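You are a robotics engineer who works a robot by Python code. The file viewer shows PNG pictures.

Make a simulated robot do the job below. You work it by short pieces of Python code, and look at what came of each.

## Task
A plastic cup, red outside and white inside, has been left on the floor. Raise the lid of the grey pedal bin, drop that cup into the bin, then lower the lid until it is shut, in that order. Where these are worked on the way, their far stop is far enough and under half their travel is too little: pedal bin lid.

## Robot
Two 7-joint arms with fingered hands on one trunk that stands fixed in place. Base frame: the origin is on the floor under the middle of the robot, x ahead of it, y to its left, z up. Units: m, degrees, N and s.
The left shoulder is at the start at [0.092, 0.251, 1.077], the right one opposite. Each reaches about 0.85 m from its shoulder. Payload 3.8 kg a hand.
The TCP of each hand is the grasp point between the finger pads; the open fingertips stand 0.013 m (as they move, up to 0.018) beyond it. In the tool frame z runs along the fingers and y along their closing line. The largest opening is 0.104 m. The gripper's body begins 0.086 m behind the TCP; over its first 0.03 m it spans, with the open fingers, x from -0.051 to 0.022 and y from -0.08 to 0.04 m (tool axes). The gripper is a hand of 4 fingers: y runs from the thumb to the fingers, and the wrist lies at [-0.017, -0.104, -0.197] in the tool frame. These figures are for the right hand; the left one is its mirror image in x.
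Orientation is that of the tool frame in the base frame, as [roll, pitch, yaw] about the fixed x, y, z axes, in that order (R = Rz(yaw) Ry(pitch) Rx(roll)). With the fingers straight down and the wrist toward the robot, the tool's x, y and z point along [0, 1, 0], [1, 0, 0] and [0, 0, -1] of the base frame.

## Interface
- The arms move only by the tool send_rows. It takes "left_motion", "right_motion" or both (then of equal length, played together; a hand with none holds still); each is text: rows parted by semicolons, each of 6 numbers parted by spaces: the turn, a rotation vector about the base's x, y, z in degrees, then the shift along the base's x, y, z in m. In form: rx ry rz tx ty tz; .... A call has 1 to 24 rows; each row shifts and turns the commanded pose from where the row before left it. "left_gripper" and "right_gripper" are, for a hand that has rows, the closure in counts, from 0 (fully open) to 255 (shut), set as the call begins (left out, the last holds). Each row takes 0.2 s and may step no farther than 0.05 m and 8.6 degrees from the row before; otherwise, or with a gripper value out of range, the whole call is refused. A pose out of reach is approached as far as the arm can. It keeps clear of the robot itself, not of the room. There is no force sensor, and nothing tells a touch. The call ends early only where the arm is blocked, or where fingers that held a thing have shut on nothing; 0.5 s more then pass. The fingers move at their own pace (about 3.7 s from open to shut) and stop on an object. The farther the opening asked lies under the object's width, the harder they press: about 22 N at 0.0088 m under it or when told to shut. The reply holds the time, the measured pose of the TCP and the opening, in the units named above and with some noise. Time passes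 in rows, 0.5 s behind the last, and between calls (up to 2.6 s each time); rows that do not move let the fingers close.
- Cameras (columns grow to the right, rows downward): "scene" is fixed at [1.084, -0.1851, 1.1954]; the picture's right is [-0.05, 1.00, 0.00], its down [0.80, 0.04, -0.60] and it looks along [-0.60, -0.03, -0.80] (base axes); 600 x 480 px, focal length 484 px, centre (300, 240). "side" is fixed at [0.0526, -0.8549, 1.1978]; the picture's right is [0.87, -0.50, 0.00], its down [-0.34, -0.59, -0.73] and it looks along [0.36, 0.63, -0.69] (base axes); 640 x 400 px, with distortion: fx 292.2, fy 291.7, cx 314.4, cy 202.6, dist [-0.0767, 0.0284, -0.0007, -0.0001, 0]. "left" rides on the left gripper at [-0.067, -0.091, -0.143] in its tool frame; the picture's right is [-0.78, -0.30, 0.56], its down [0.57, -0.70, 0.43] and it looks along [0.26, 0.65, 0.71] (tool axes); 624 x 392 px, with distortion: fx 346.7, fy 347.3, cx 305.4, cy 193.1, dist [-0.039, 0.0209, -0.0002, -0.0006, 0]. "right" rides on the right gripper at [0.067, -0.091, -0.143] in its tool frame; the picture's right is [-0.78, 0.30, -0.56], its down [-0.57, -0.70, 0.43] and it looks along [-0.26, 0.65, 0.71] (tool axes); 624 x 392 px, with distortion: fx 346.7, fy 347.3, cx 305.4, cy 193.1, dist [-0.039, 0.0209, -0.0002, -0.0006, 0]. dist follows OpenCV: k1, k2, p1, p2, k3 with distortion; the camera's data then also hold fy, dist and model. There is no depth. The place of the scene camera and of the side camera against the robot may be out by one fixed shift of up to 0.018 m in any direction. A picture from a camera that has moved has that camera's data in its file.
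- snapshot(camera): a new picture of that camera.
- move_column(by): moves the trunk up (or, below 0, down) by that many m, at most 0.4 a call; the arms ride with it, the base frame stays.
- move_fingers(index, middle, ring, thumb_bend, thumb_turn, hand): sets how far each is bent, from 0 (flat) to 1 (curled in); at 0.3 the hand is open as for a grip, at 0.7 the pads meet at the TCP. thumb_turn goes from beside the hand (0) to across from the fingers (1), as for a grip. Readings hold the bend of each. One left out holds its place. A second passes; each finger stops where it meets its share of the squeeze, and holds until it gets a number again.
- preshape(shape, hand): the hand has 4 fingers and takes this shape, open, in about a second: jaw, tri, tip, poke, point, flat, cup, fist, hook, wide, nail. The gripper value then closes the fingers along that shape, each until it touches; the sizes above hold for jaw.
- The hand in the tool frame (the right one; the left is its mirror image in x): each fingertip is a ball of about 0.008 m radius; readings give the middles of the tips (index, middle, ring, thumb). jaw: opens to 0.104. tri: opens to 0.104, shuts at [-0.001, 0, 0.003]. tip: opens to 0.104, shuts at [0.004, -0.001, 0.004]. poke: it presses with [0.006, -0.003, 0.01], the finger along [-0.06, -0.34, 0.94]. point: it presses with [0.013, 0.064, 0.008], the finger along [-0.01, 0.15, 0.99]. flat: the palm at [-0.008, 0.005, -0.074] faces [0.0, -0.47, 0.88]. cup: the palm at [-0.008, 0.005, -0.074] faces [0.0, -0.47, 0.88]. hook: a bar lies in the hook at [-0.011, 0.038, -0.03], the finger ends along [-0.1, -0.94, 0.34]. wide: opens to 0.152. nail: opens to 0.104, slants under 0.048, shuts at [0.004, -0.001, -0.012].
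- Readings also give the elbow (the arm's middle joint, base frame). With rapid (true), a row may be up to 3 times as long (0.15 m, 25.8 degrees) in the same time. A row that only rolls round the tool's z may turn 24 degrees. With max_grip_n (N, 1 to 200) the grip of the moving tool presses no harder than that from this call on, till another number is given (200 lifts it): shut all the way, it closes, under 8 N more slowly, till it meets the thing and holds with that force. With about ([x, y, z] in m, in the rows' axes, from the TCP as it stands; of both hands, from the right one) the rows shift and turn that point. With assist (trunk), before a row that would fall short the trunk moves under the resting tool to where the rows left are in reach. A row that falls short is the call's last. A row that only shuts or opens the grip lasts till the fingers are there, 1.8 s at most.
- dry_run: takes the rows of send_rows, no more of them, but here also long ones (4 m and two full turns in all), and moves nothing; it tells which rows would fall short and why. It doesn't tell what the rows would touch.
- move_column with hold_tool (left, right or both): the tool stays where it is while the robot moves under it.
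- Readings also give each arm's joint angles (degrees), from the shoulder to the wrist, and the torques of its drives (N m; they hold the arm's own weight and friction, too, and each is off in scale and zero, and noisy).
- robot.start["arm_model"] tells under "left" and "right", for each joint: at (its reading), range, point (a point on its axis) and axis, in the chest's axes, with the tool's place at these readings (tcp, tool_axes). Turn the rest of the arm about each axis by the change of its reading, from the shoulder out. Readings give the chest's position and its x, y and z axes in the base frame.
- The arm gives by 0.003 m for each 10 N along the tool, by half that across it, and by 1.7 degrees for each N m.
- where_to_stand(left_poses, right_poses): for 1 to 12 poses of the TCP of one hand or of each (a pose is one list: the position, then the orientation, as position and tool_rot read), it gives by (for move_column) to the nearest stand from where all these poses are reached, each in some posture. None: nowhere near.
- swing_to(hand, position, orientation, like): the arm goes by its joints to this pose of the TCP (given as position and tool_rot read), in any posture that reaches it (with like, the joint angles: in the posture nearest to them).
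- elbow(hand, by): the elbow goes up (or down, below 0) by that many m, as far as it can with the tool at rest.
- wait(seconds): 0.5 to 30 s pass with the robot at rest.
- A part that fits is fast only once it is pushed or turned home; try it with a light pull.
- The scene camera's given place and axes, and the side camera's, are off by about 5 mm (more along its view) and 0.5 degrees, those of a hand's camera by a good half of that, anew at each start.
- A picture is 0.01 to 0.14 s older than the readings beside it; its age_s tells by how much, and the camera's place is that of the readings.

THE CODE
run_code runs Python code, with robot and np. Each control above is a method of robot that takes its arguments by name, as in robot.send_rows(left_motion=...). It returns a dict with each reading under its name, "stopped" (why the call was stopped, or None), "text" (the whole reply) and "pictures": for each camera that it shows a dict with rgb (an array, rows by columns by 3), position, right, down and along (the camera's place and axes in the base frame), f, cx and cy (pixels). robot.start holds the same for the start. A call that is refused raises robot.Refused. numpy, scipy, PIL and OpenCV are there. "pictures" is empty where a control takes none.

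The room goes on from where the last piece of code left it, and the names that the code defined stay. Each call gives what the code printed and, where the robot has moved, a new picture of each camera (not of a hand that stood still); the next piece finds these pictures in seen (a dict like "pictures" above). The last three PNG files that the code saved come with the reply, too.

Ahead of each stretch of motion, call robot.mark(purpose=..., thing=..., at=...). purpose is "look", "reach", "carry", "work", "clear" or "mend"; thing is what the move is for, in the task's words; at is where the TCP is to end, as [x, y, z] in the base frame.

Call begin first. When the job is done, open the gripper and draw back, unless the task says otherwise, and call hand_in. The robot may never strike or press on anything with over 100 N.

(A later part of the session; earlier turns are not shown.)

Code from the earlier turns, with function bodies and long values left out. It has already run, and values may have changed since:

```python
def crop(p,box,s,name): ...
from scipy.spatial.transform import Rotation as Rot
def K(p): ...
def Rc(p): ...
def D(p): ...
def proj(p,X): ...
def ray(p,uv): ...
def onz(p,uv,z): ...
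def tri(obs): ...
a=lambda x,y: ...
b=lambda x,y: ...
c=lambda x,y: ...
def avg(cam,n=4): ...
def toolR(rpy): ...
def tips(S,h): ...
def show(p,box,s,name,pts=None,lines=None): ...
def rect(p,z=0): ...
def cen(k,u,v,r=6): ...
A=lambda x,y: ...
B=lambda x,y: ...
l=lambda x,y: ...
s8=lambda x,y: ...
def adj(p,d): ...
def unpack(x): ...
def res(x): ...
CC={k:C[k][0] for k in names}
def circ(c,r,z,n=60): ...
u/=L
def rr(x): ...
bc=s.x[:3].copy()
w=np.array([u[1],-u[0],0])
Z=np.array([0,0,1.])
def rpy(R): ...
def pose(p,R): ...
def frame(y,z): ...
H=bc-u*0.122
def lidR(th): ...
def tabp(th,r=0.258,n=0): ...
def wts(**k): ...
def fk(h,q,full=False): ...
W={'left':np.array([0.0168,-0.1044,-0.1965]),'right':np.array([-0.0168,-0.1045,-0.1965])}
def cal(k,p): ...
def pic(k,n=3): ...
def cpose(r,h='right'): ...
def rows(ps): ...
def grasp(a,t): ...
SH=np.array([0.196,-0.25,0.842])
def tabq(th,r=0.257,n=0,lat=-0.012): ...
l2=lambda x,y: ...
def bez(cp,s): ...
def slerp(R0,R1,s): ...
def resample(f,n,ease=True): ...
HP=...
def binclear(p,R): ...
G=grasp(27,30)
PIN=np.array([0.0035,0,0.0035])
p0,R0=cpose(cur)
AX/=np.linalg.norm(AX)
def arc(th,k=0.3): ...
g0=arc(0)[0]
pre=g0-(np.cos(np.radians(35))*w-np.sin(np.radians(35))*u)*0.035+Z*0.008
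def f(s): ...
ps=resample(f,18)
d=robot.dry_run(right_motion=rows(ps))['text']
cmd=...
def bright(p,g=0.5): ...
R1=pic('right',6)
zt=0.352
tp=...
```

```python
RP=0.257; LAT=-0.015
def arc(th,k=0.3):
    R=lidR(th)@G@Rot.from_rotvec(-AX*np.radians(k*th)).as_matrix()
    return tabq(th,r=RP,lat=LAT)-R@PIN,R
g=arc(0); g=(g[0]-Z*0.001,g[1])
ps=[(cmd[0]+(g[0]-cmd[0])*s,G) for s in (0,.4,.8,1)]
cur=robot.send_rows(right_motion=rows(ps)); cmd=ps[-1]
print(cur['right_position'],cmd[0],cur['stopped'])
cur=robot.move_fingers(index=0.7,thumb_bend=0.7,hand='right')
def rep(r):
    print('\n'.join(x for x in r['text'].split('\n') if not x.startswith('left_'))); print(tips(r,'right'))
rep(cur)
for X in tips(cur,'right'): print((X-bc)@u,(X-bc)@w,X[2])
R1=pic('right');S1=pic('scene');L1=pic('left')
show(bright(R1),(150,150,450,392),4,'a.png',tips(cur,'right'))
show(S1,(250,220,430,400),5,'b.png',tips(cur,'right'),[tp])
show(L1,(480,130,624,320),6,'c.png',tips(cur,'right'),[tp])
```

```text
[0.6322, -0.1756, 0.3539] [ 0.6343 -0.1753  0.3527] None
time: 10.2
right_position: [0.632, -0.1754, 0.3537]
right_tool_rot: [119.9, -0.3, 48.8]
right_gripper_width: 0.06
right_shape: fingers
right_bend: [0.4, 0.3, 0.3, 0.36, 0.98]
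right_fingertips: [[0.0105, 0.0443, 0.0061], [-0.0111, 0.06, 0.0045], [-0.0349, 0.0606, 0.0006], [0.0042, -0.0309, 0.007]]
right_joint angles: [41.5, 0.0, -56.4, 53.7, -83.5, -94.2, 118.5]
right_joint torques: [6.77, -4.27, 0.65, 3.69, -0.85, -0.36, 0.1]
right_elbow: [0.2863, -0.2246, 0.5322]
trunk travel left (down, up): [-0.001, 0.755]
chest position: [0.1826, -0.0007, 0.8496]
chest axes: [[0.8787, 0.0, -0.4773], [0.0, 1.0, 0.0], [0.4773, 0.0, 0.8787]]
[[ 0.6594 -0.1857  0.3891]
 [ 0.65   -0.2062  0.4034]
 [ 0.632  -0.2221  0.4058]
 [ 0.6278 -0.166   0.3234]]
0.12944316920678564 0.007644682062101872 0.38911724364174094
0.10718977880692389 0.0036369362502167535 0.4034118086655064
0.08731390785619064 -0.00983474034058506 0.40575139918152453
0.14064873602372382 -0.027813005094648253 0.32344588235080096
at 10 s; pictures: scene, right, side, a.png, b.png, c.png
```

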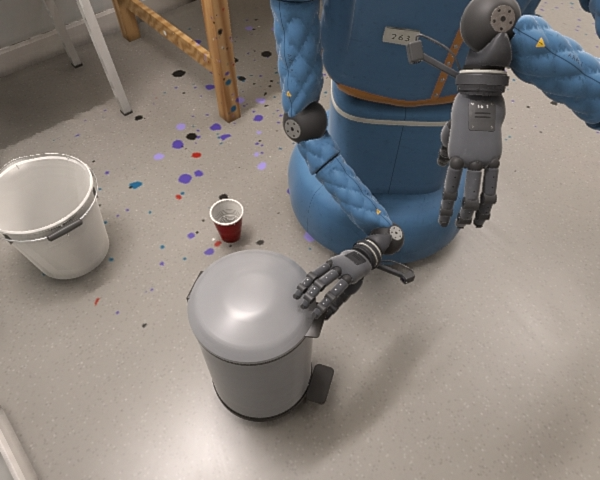

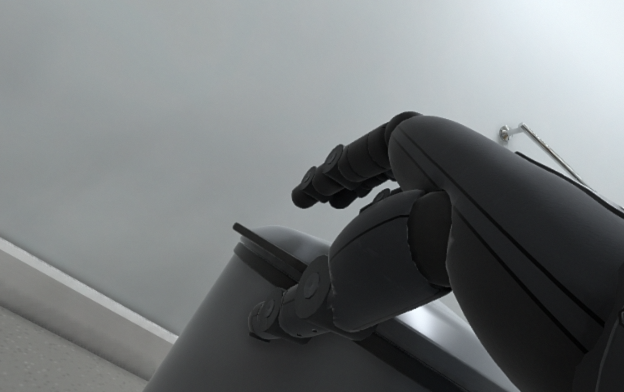

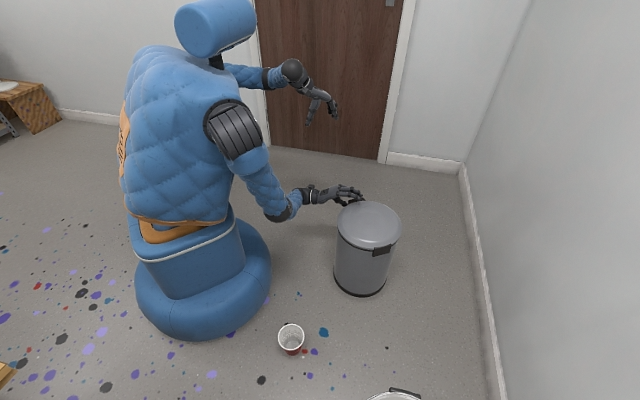

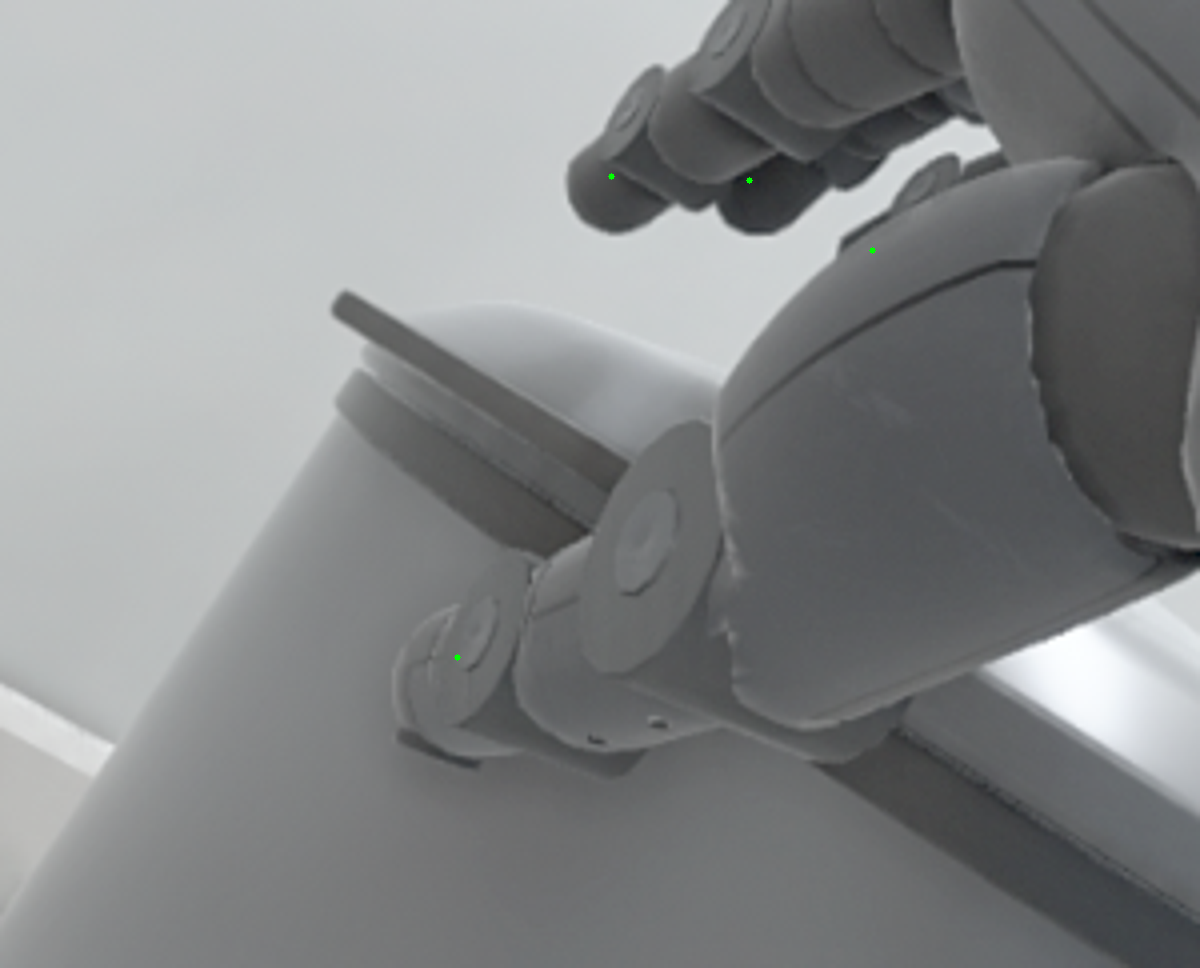

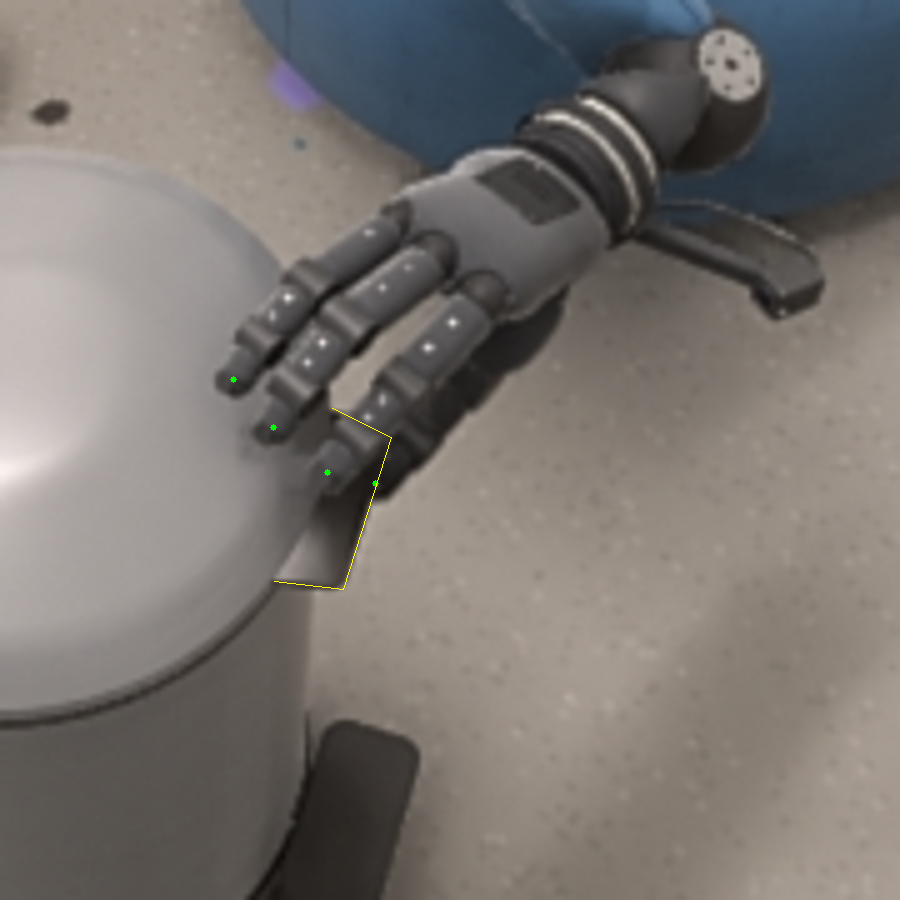

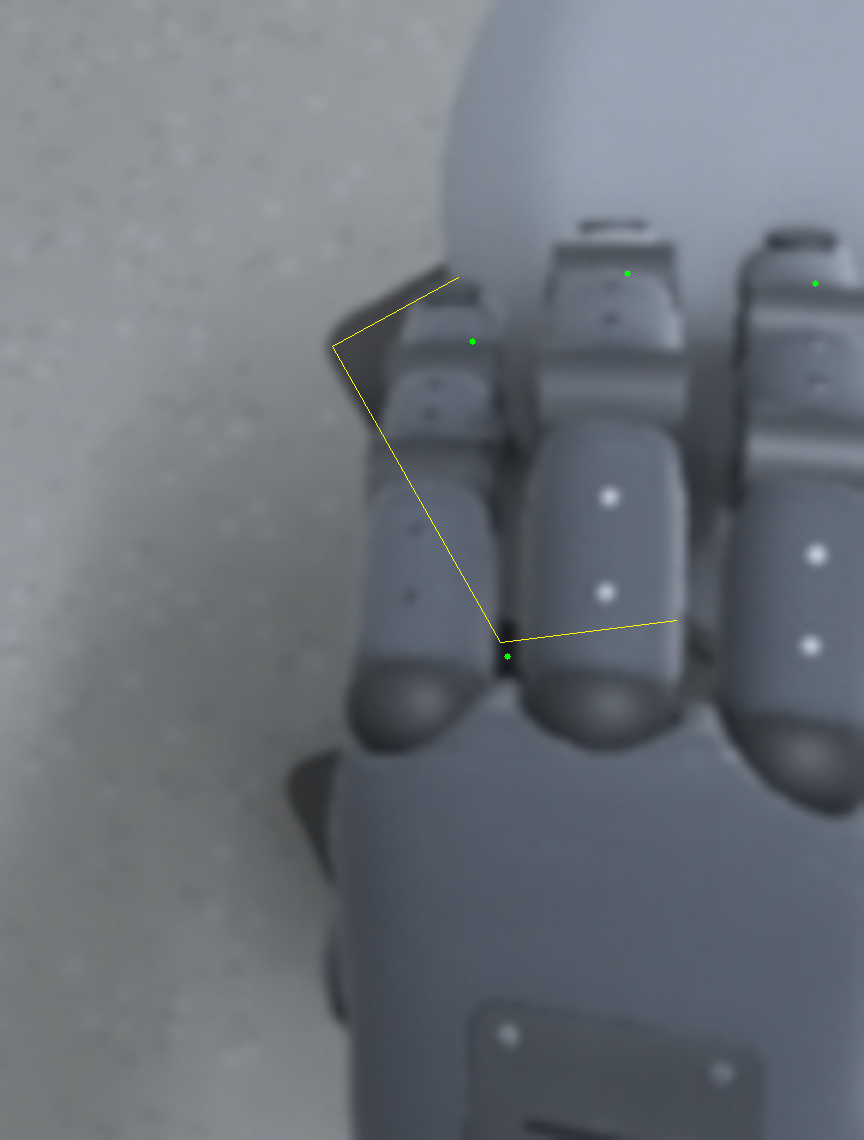

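```python
cur=robot.wait(seconds=1.8); rep(cur)
for X in tips(cur,'right'): print((X-bc)@u,(X-bc)@w,X[2])
R1=pic('right');S1=pic('scene')
show(bright(R1),(150,150,450,392),4,'a.png',tips(cur,'right'))
show(S1,(250,220,430,400),5,'b.png',tips(cur,'right'),[tp])
```

```text
time: 12.0
right_position: [0.632, -0.1754, 0.3537]
right_tool_rot: [119.9, -0.3, 48.8]
right_gripper_width: 0.0208
right_shape: fingers
right_bend: [0.61, 0.3, 0.3, 0.36, 0.97]
right_fingertips: [[0.0081, 0.0154, 0.0063], [-0.0111, 0.06, 0.0045], [-0.0349, 0.0606, 0.0006], [0.0051, -0.0205, 0.0054]]
right_joint angles: [41.5, 0.0, -56.4, 53.7, -83.5, -94.2, 118.5]
right_joint torques: [6.65, -3.91, 0.68, 3.67, -0.85, -0.36, 0.08]
right_elbow: [0.2863, -0.2246, 0.5322]
trunk travel left (down, up): [-0.001, 0.755]
chest position: [0.1826, -0.0007, 0.8496]
chest axes: [[0.8787, 0.0, -0.4773], [0.0, 1.0, 0.0], [0.4773, 0.0, 0.8787]]
[[ 0.6472 -0.178   0.364 ]
 [ 0.65   -0.2062  0.4034]
 [ 0.632  -0.2221  0.4058]
 [ 0.6313 -0.1678  0.3333]]
0.13382503307313914 -0.006085584166522361 0.36395200852764265
0.10718977880692389 0.0036369362502167535 0.4034118086655064
0.08731390785619064 -0.00983474034058506 0.40575139918152453
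0.13969707204617066 -0.024040276485563245 0.3332637667724072
at 12 s; pictures: scene, right, side, a.png, b.png
```

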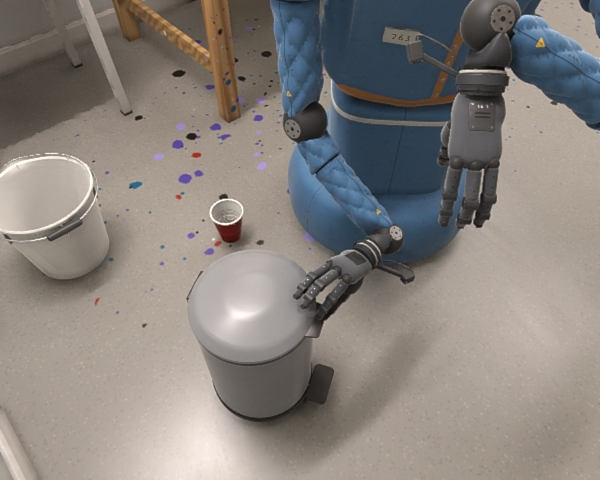

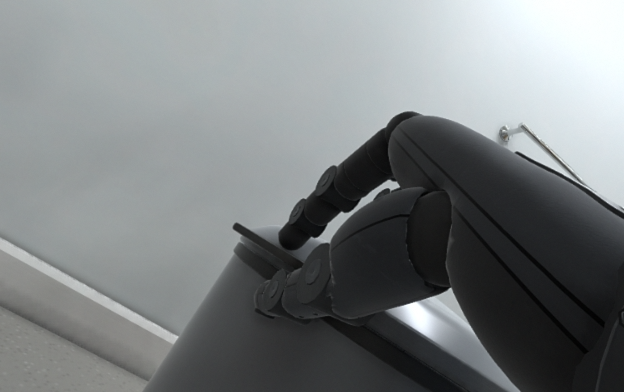

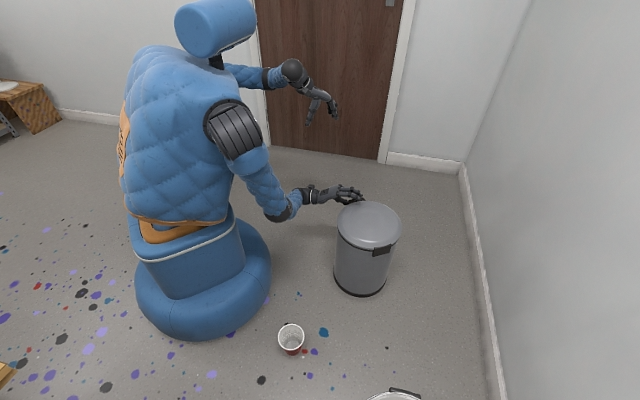

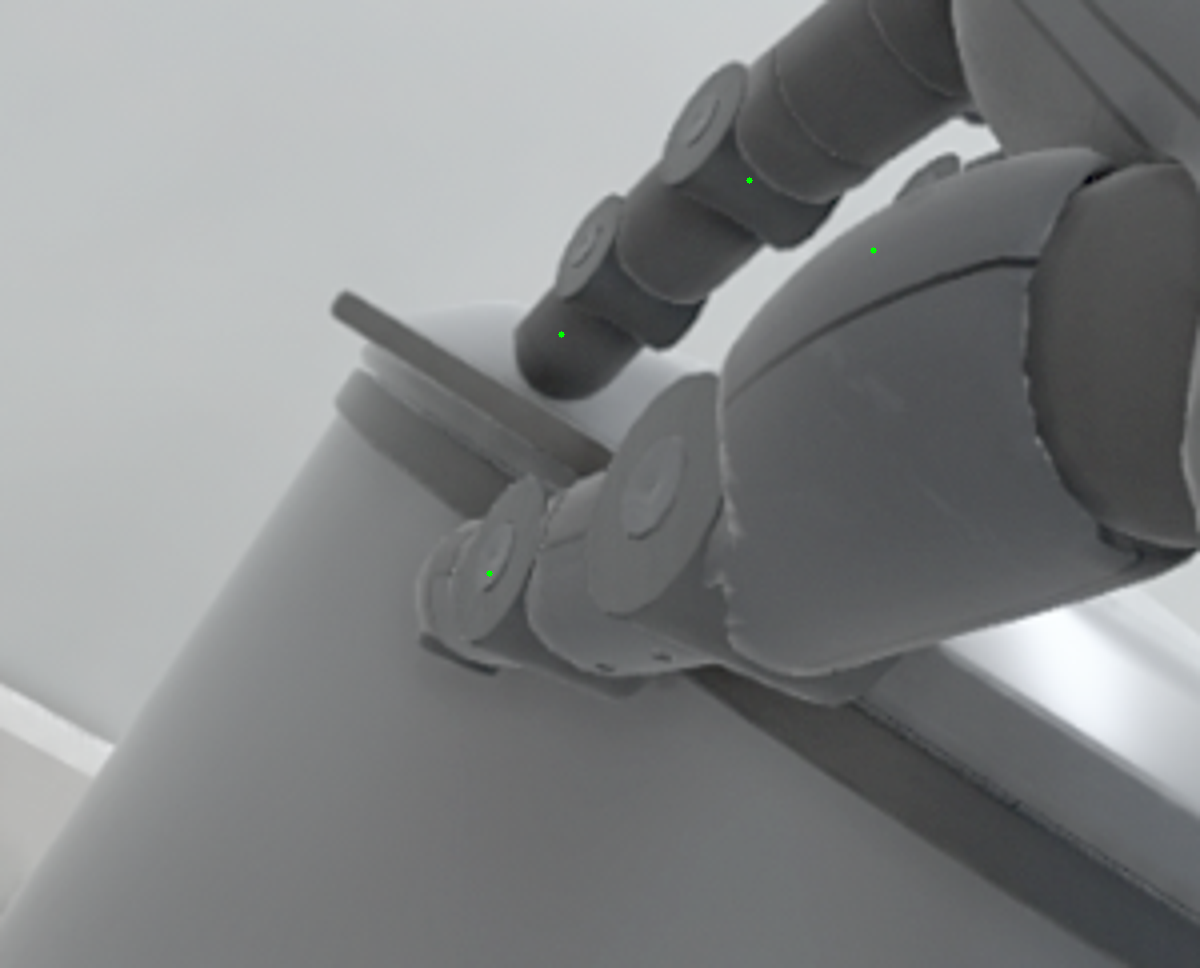

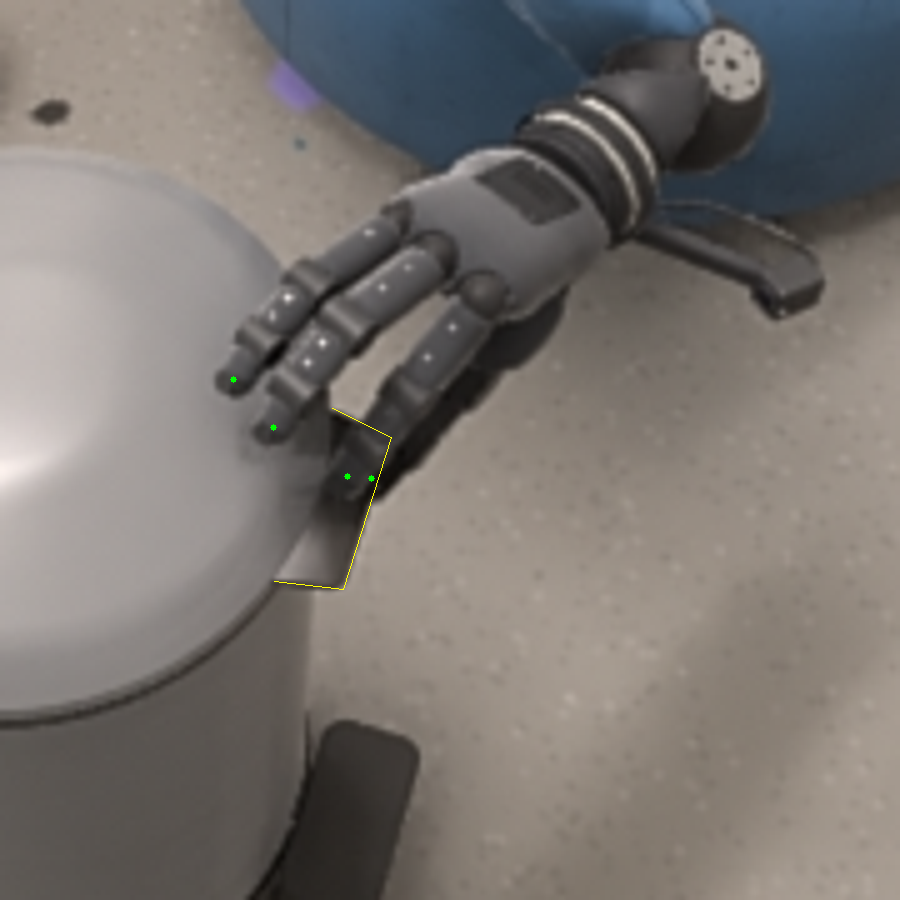

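```python
cur=robot.wait(seconds=0.8); rep(cur)
for X in tips(cur,'right'): print((X-bc)@u,(X-bc)@w,X[2])
R1=pic('right');S1=pic('scene')
show(bright(R1),(150,150,450,392),4,'a.png',tips(cur,'right'))
```

```text
time: 12.8
right_position: [0.6322, -0.1755, 0.3543]
right_tool_rot: [119.9, -0.4, 48.8]
right_gripper_width: 0.0167
right_shape: fingers
right_bend: [0.65, 0.3, 0.3, 0.36, 0.97]
right_fingertips: [[0.0086, 0.0112, 0.0043], [-0.0111, 0.06, 0.0045], [-0.0349, 0.0606, 0.0006], [0.0051, -0.0205, 0.0054]]
right_joint angles: [41.5, 0.1, -56.4, 53.7, -83.5, -94.2, 118.5]
right_joint torques: [5.82, -3.98, 0.45, 3.37, -0.54, -0.21, 0.04]
right_elbow: [0.2863, -0.2246, 0.5322]
trunk travel left (down, up): [-0.001, 0.755]
chest position: [0.1824, -0.0007, 0.8497]
chest axes: [[0.8788, 0.0, -0.4772], [0.0, 1.0, 0.0], [0.4772, 0.0, 0.8788]]
[[ 0.6448 -0.1752  0.3619]
 [ 0.6501 -0.2064  0.404 ]
 [ 0.6321 -0.2223  0.4063]
 [ 0.6315 -0.1679  0.3339]]
0.1359480539105474 -0.009059309867074396 0.3619256007737991
0.10706537153753178 0.0038165080572651303 0.40399190524327616
0.08718588677960781 -0.009656990426832112 0.40628993143078973
0.139681966201783 -0.023805600594955706 0.3338728859538363
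at 13 s; pictures: scene, right, side, a.png
```

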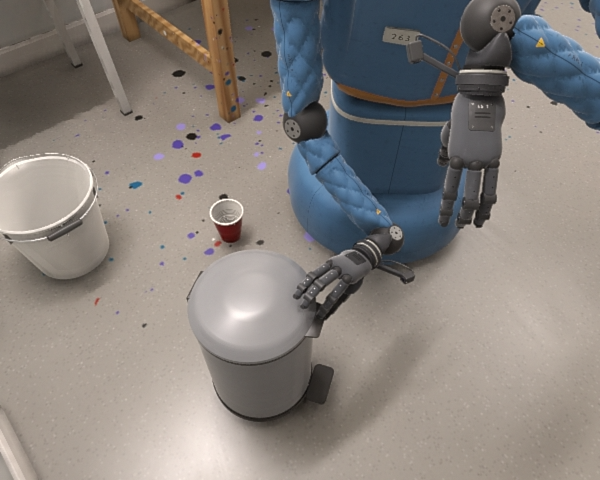

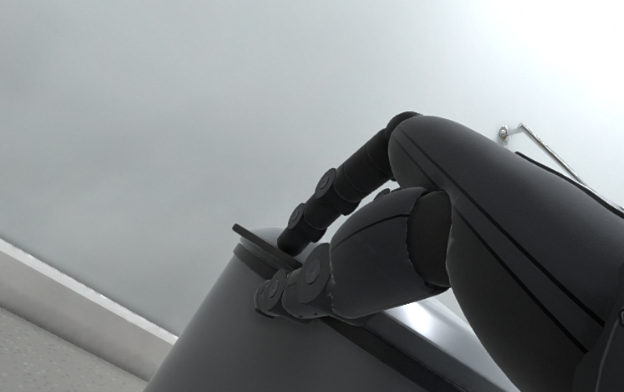

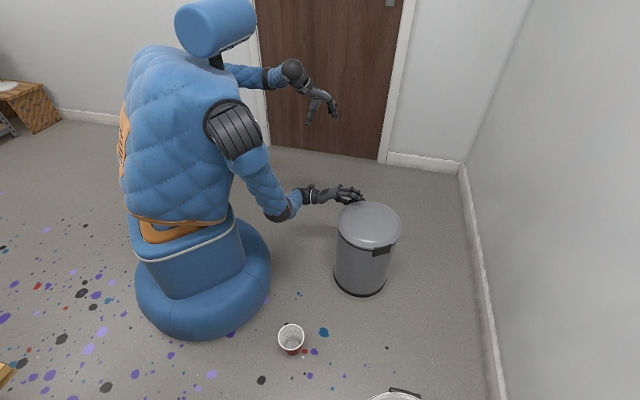

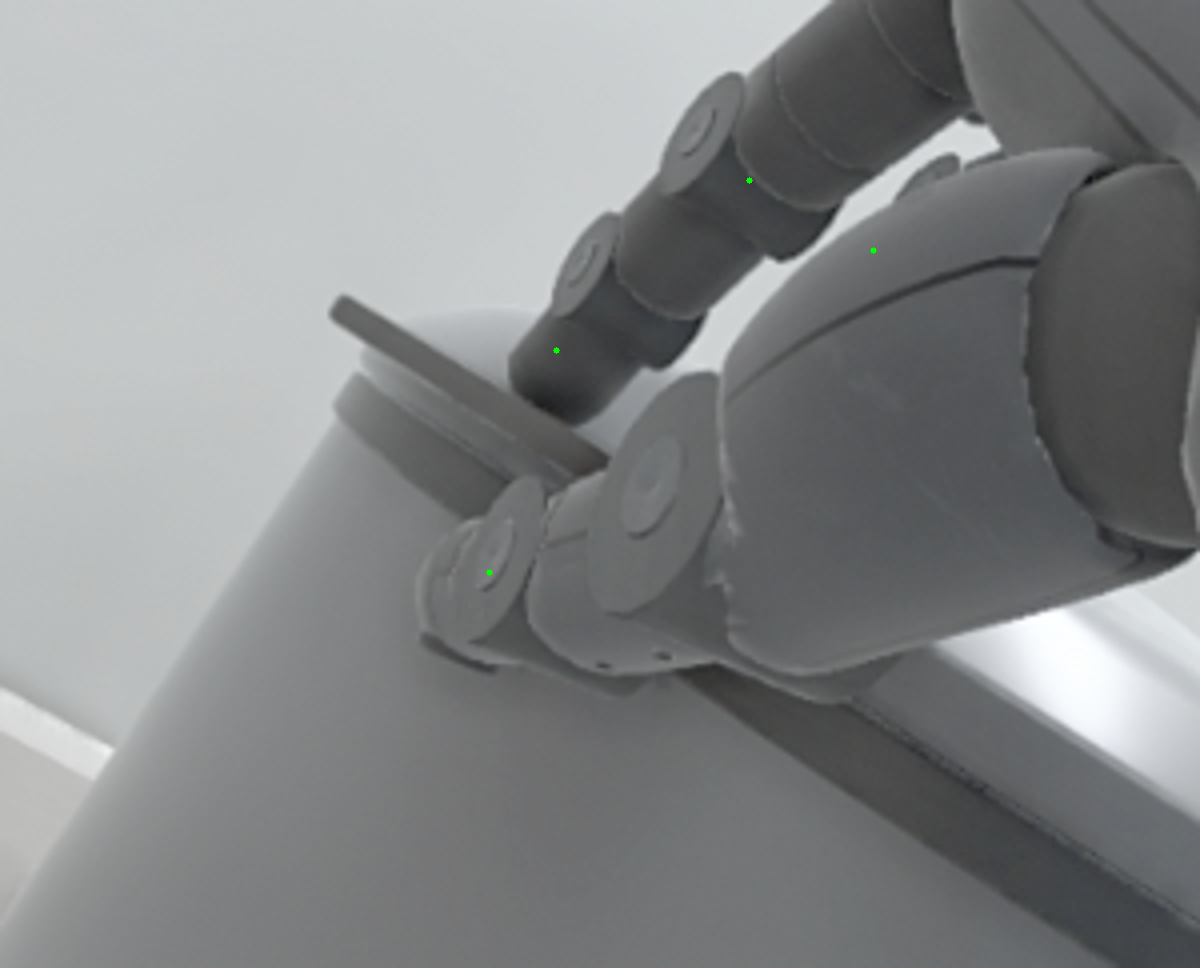

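```python
IDX=np.array([0.0086,0.0112,0.0043])
H=bc-u*0.123; H[2]=0.349
I0=cmd[0]+G@IDX
def sm(x): x=np.clip(x,0,1); return x*x*(3-2*x)
def arc(th):
    R=lidR(th)@grasp(27+0.3*th,30-18*sm(th/32))
    return H+lidR(th)@(I0-H)-R@IDX,R
for th in list(range(0,40,5))+list(range(40,111,10)):
    p,R=arc(th); print(th,p,p+R@W['right'],round(np.linalg.norm(p+R@W['right']-SH),3),p+R@HP[6])
print(robot.dry_run(right_motion=rows([cmd]+[arc(t) for t in range(5,116,5)]))['text'])
```

```text
0 [ 0.6343 -0.1753  0.3527] [ 0.4564 -0.0406  0.3605] 0.586 [ 0.5517 -0.0129  0.3454]
5 [ 0.634  -0.1763  0.3749] [ 0.4595 -0.0376  0.386 ] 0.568 [ 0.556  -0.0116  0.3763]
10 [ 0.6336 -0.1793  0.3966] [ 0.463  -0.0356  0.4051] 0.555 [ 0.5606 -0.0124  0.402 ]
15 [ 0.6327 -0.1842  0.4178] [ 0.4675 -0.0342  0.421 ] 0.545 [ 0.5658 -0.0148  0.425 ]
20 [ 0.6315 -0.1909  0.4386] [ 0.4729 -0.0339  0.4371] 0.536 [ 0.5715 -0.019   0.4477]
25 [ 0.6298 -0.1993  0.4588] [ 0.4782 -0.0355  0.4565] 0.524 [ 0.5767 -0.0255  0.4725]
30 [ 0.6274 -0.2093  0.4784] [ 0.4819 -0.0401  0.482 ] 0.505 [ 0.5802 -0.0348  0.5014]
35 [ 0.6244 -0.2208  0.4973] [ 0.4828 -0.0491  0.5141] 0.48 [ 0.581  -0.0478  0.5347]
40 [ 0.6209 -0.2339  0.5152] [ 0.4828 -0.0614  0.5464] 0.453 [ 0.5808 -0.064   0.5675]
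50 [ 0.613  -0.2643  0.5472] [ 0.4808 -0.095   0.6078] 0.4 [ 0.5784 -0.105   0.6286]
60 [ 0.6037 -0.2998  0.5733] [ 0.4764 -0.1401  0.6633] 0.35 [ 0.5736 -0.1566  0.6819]
70 [ 0.5935 -0.3392  0.5926] [ 0.4698 -0.1956  0.7105] 0.309 [ 0.5666 -0.2172  0.7253]
80 [ 0.5826 -0.3813  0.6046] [ 0.4614 -0.2598  0.7473] 0.282 [ 0.558  -0.285   0.7574]
90 [ 0.5714 -0.425   0.6089] [ 0.4518 -0.3308  0.7721] 0.277 [ 0.5483 -0.3578  0.7768]
100 [ 0.5601 -0.4688  0.6053] [ 0.4414 -0.4063  0.7836] 0.297 [ 0.538  -0.4332  0.7827]
110 [ 0.5492 -0.5114  0.5939] [ 0.4308 -0.4838  0.7811] 0.337 [ 0.5278 -0.5087  0.7749]
every row is in reach
right fingertips at the last pose, as now bent (base frame): [[0.552, -0.541, 0.579], [0.53, -0.573, 0.543], [0.509, -0.565, 0.536], [0.553, -0.514, 0.596]]
at 13 s; pictures: scene, side
```

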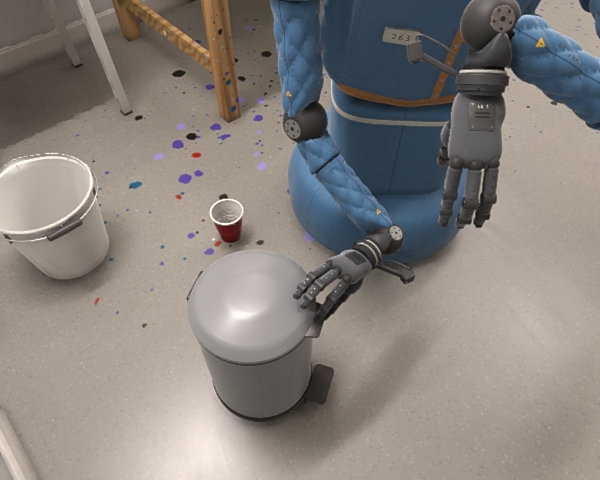

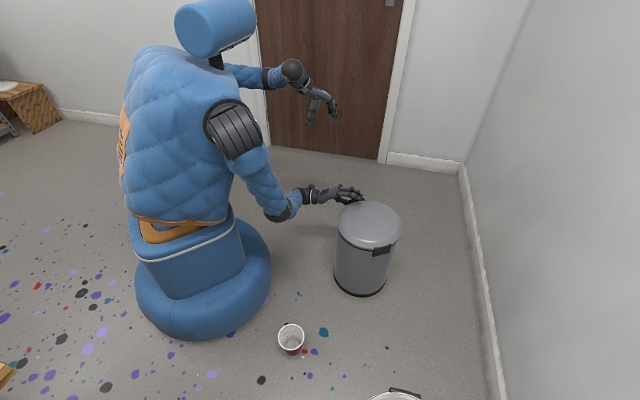

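```python
robot.mark(purpose='work',thing='pedal bin lid',at=[float(v) for v in arc(90)[0]])
ps=[cmd]+[arc(t) for t in (1,3,6,9,12.5,16,20,24,28,31,33.5,35)]
cur=robot.send_rows(right_motion=rows(ps)); cmd=ps[-1]; rep(cur); print(cmd[0])
def lidpts(X,th): return H+(np.array(X)-H)@lidR(th).T
def look(th):
    global R1,S1,D1
    R1=pic('right');S1=pic('scene');D1=pic('side')
    ln=[lidpts(tp,th),lidpts(circ(bc,0.1245,0.3445),th),circ(bc,0.1245,0.3445),circ(bc,0.1245,0)]
    show(bright(R1),(150,150,450,392),4,'a.png',tips(cur,'right'),ln[:1])
    show(S1,(90,170,380,440),4,'b.png',tips(cur,'right'),ln)
    show(D1,(300,140,450,310),6,'c.png',tips(cur,'right'),ln)
look(35)
```

```text
time: 15.5
right_position: [0.6241, -0.2209, 0.497]
right_tool_rot: [125.1, -27.2, 32.4]
right_gripper_width: 0.0182
right_shape: fingers
right_bend: [0.68, 0.3, 0.3, 0.36, 0.97]
right_fingertips: [[0.0073, 0.0086, 0.0052], [-0.0111, 0.06, 0.0045], [-0.0349, 0.0606, 0.0006], [0.0051, -0.0257, 0.0074]]
right_joint angles: [37.5, 5.4, -46.0, 91.3, -82.4, -104.3, 113.1]
right_joint torques: [6.54, -2.9, 1.2, 4.18, -1.08, -0.09, 0.08]
right_elbow: [0.2693, -0.2605, 0.528]
right joints allow a turn about the tool's z of: [80.0, -330.0]
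trunk travel left (down, up): [-0.001, 0.755]
chest position: [0.1826, -0.0008, 0.8496]
chest axes: [[0.8787, 0.0001, -0.4773], [0.0, 1.0, 0.0001], [0.4773, -0.0001, 0.8787]]
[[ 0.6329 -0.2262  0.5039]
 [ 0.6183 -0.2698  0.5333]
 [ 0.5978 -0.2794  0.5248]
 [ 0.633  -0.2049  0.4768]]
[ 0.6244 -0.2208  0.4973]
at 16 s; pictures: scene, right, side, a.png, b.png, c.png
```

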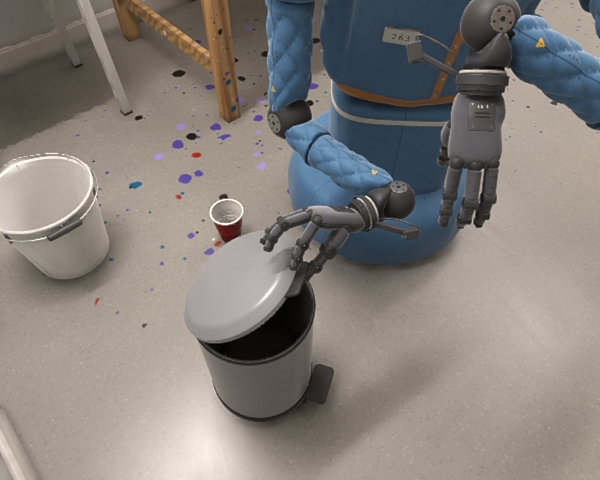

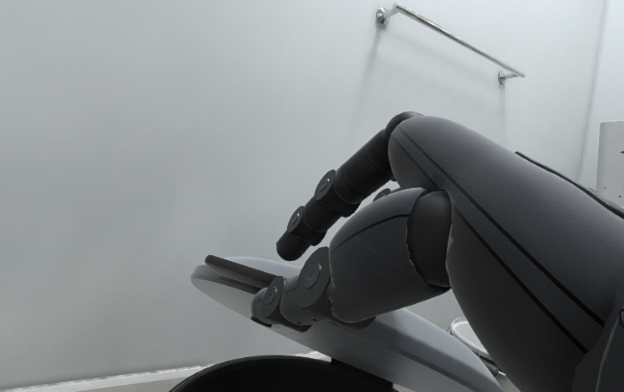

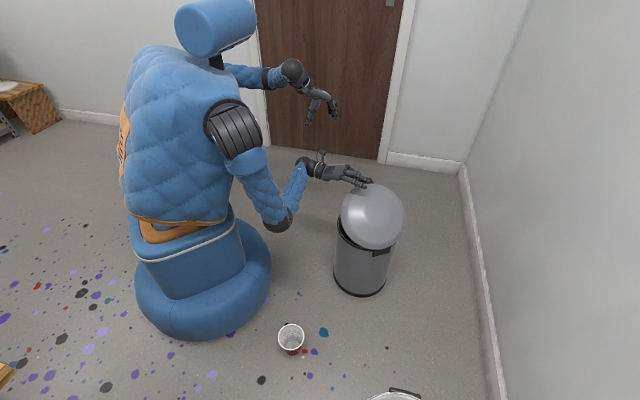

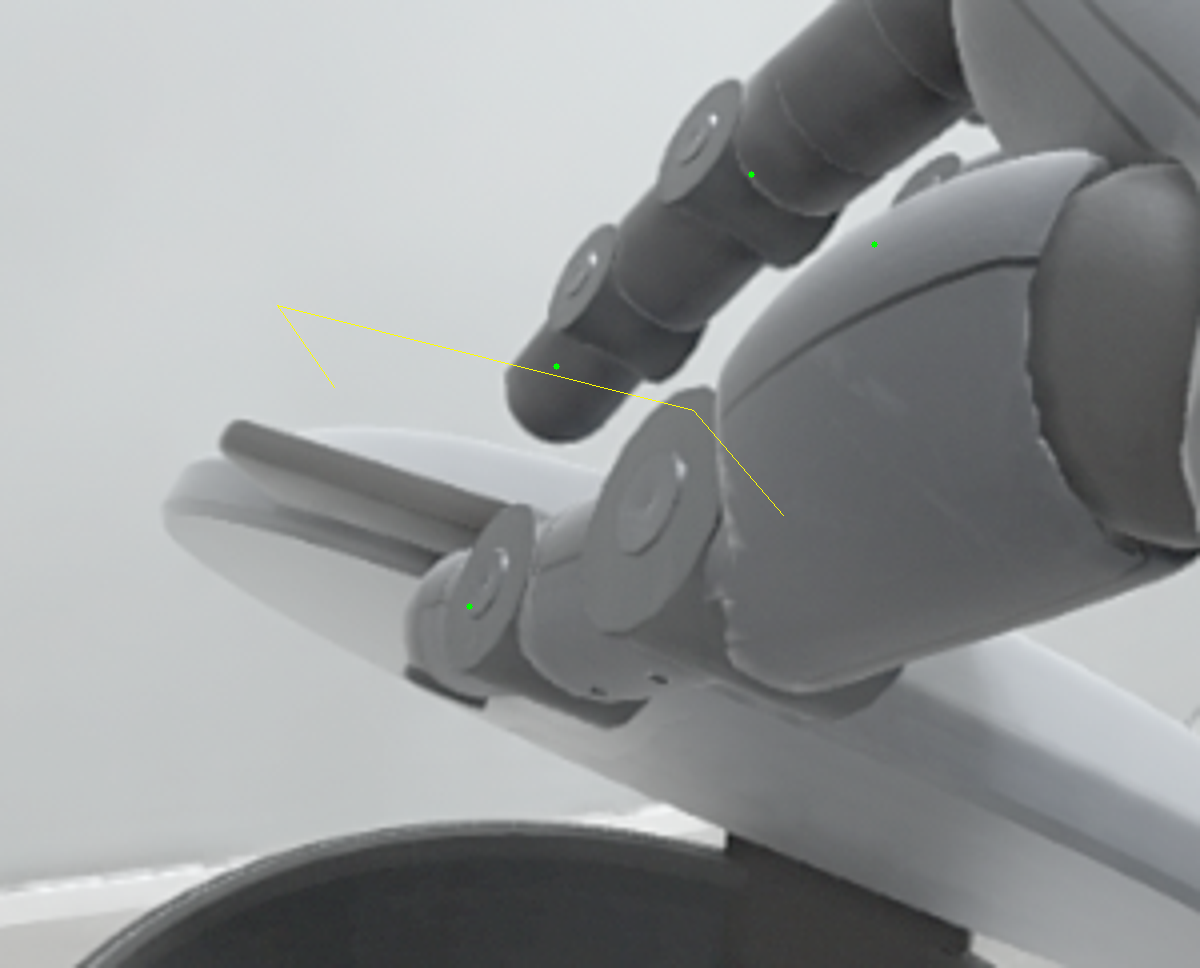

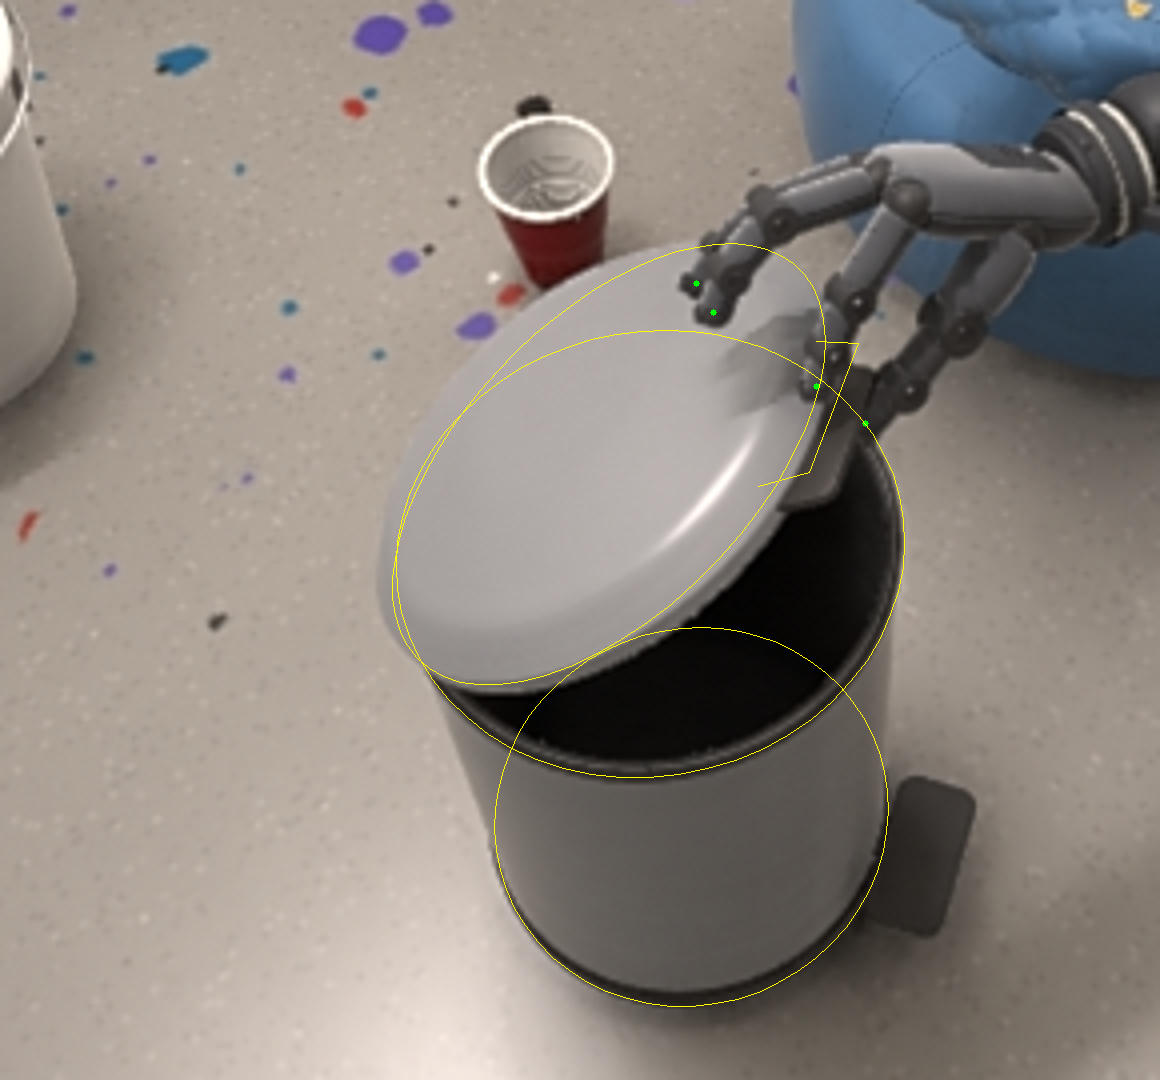

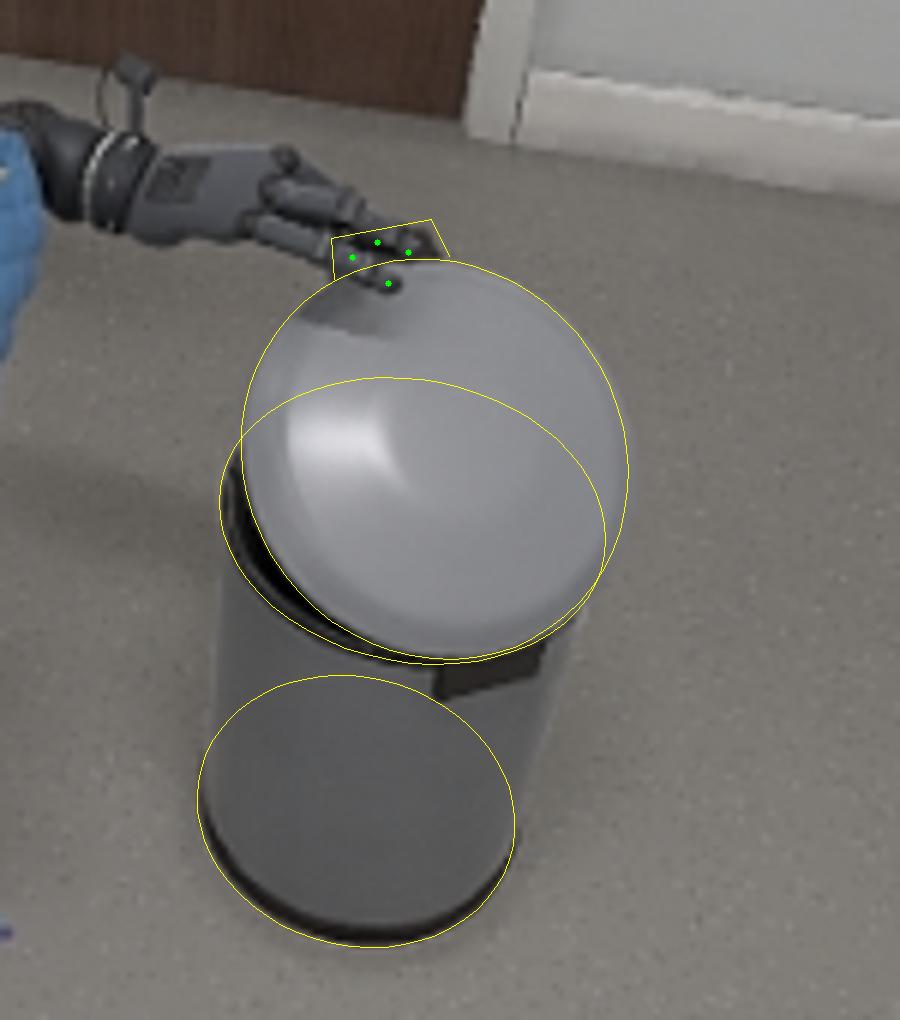

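```python
ra=lambda x,y:np.array([150+x/4-.5,150+y/4-.5]); sb=lambda x,y:np.array([90+x/4-.5,170+y/4-.5]); dc=lambda x,y:np.array([300+x/6-.5,140+y/6-.5])
def pol(X):
    d=X-H; return np.round([np.hypot(d@u,d[2]),np.degrees(np.arctan2(d[2],d@u)),d@w],4)
X,e=tri([(R1,ra(226,432)),(S1,sb(838,497))]); print(pol(X),e)
print('shut',pol(np.array([0.6851,-0.1792,0.3513])))
for t in tips(cur,'right'): print(pol(t))
L1=pic('left'); show(L1,(480,90,624,320),5,'a.png',tips(cur,'right'),[lidpts(tp,30.5)])
show(bright(R1),(150,150,450,392),4,'b.png',tips(cur,'right'),[lidpts(tp,30.5),lidpts(circ(bc,0.1245,0.3445),30.5),[H-w*.04,H+w*.04]])
```

```text
[ 0.2669 31.3361  0.0307] [array([-1.7,  0.7]), array([-0.3, -0.5])]
shut [0.2651 0.497  0.0309]
[ 0.2583 36.865  -0.0079]
[ 0.2445 48.9113 -0.0112]
[ 0.2287 50.2406 -0.0286]
[ 0.2607 29.3634 -0.0131]
at 16 s; pictures: a.png, b.png
```

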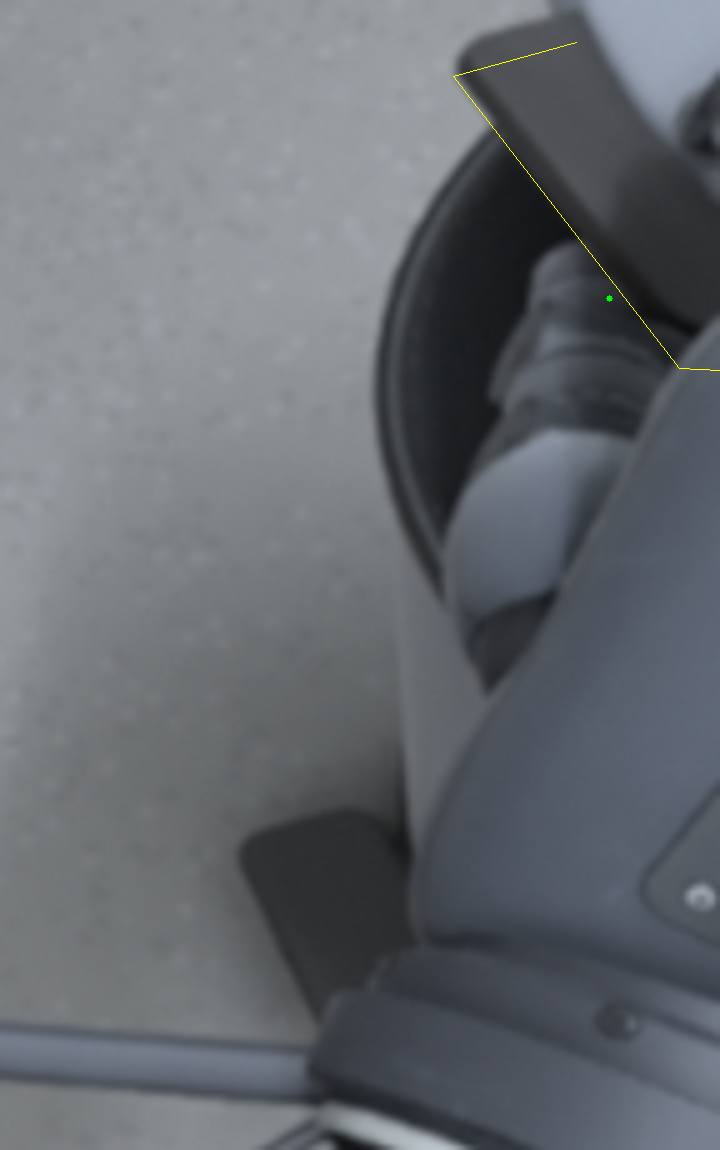

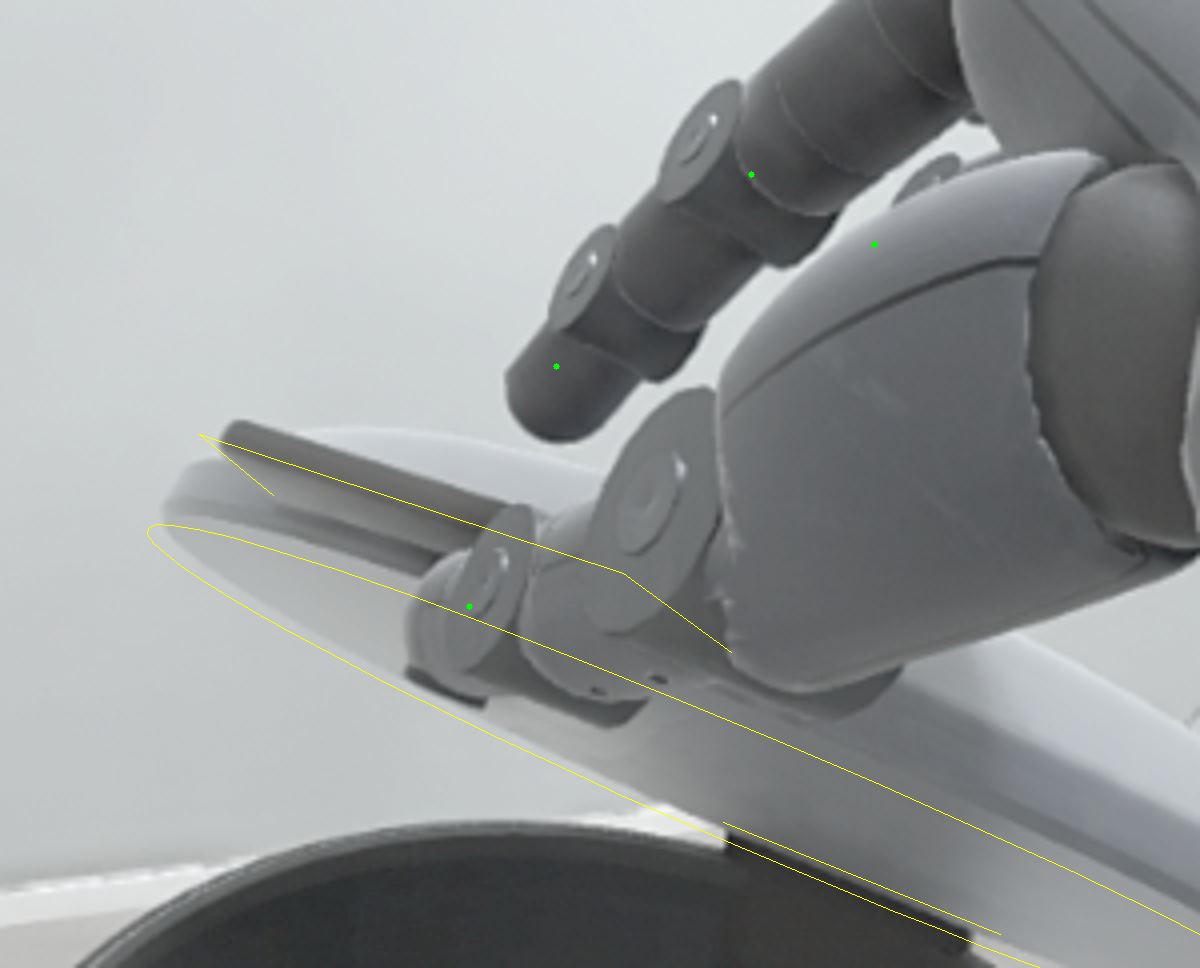

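```python
def arc(th):
    R=lidR(th)@grasp(27+0.3*th,30-18*sm(th/32))
    dr=-0.002*sm((th-35)/15)-0.0025*sm((th-35)/55)
    return H+lidR(th)@(I0-H+u*dr)-R@IDX,R
ps=[cmd]+[arc(t) for t in (37,40.5,45,50,55,60,64.5,68.5,71.5,73)]
cur=robot.send_rows(right_motion=rows(ps)); cmd=ps[-1]; rep(cur); print(cmd[0])
for t in tips(cur,'right'): print(pol(t))
look(69)
```

```text
time: 18.1
right_position: [0.5876, -0.3525, 0.5955]
right_tool_rot: [170.3, -39.3, -0.5]
right_gripper_width: 0.0202
right_shape: fingers
right_bend: [0.68, 0.3, 0.3, 0.36, 0.98]
right_fingertips: [[0.0073, 0.0086, 0.0052], [-0.0111, 0.06, 0.0045], [-0.0349, 0.0606, 0.0006], [0.0037, -0.027, 0.0062]]
right_joint angles: [33.6, 11.5, -14.0, 135.0, -46.2, -109.8, 95.9]
right_joint torques: [6.53, 1.38, 1.05, 3.54, -0.74, 0.46, -0.04]
right_elbow: [0.2544, -0.3087, 0.5331]
right joints allow a turn about the tool's z of: [50.0, -140.0]
trunk travel left (down, up): [-0.001, 0.755]
chest position: [0.1825, -0.0011, 0.8496]
chest axes: [[0.8787, 0.0002, -0.4773], [0.0, 1.0, 0.0005], [0.4773, -0.0004, 0.8787]]
[[ 0.5955 -0.3619  0.5973]
 [ 0.5749 -0.4123  0.5929]
 [ 0.554  -0.412   0.5808]
 [ 0.5974 -0.327   0.5896]]
[ 0.59   -0.3527  0.5932]
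[ 0.2569 75.1516 -0.0103]
[ 0.2442 87.2048 -0.0176]
[ 0.2319 88.288  -0.038 ]
[ 0.2606 67.4079 -0.0171]
at 18 s; pictures: scene, right, side, a.png, b.png, c.png
```

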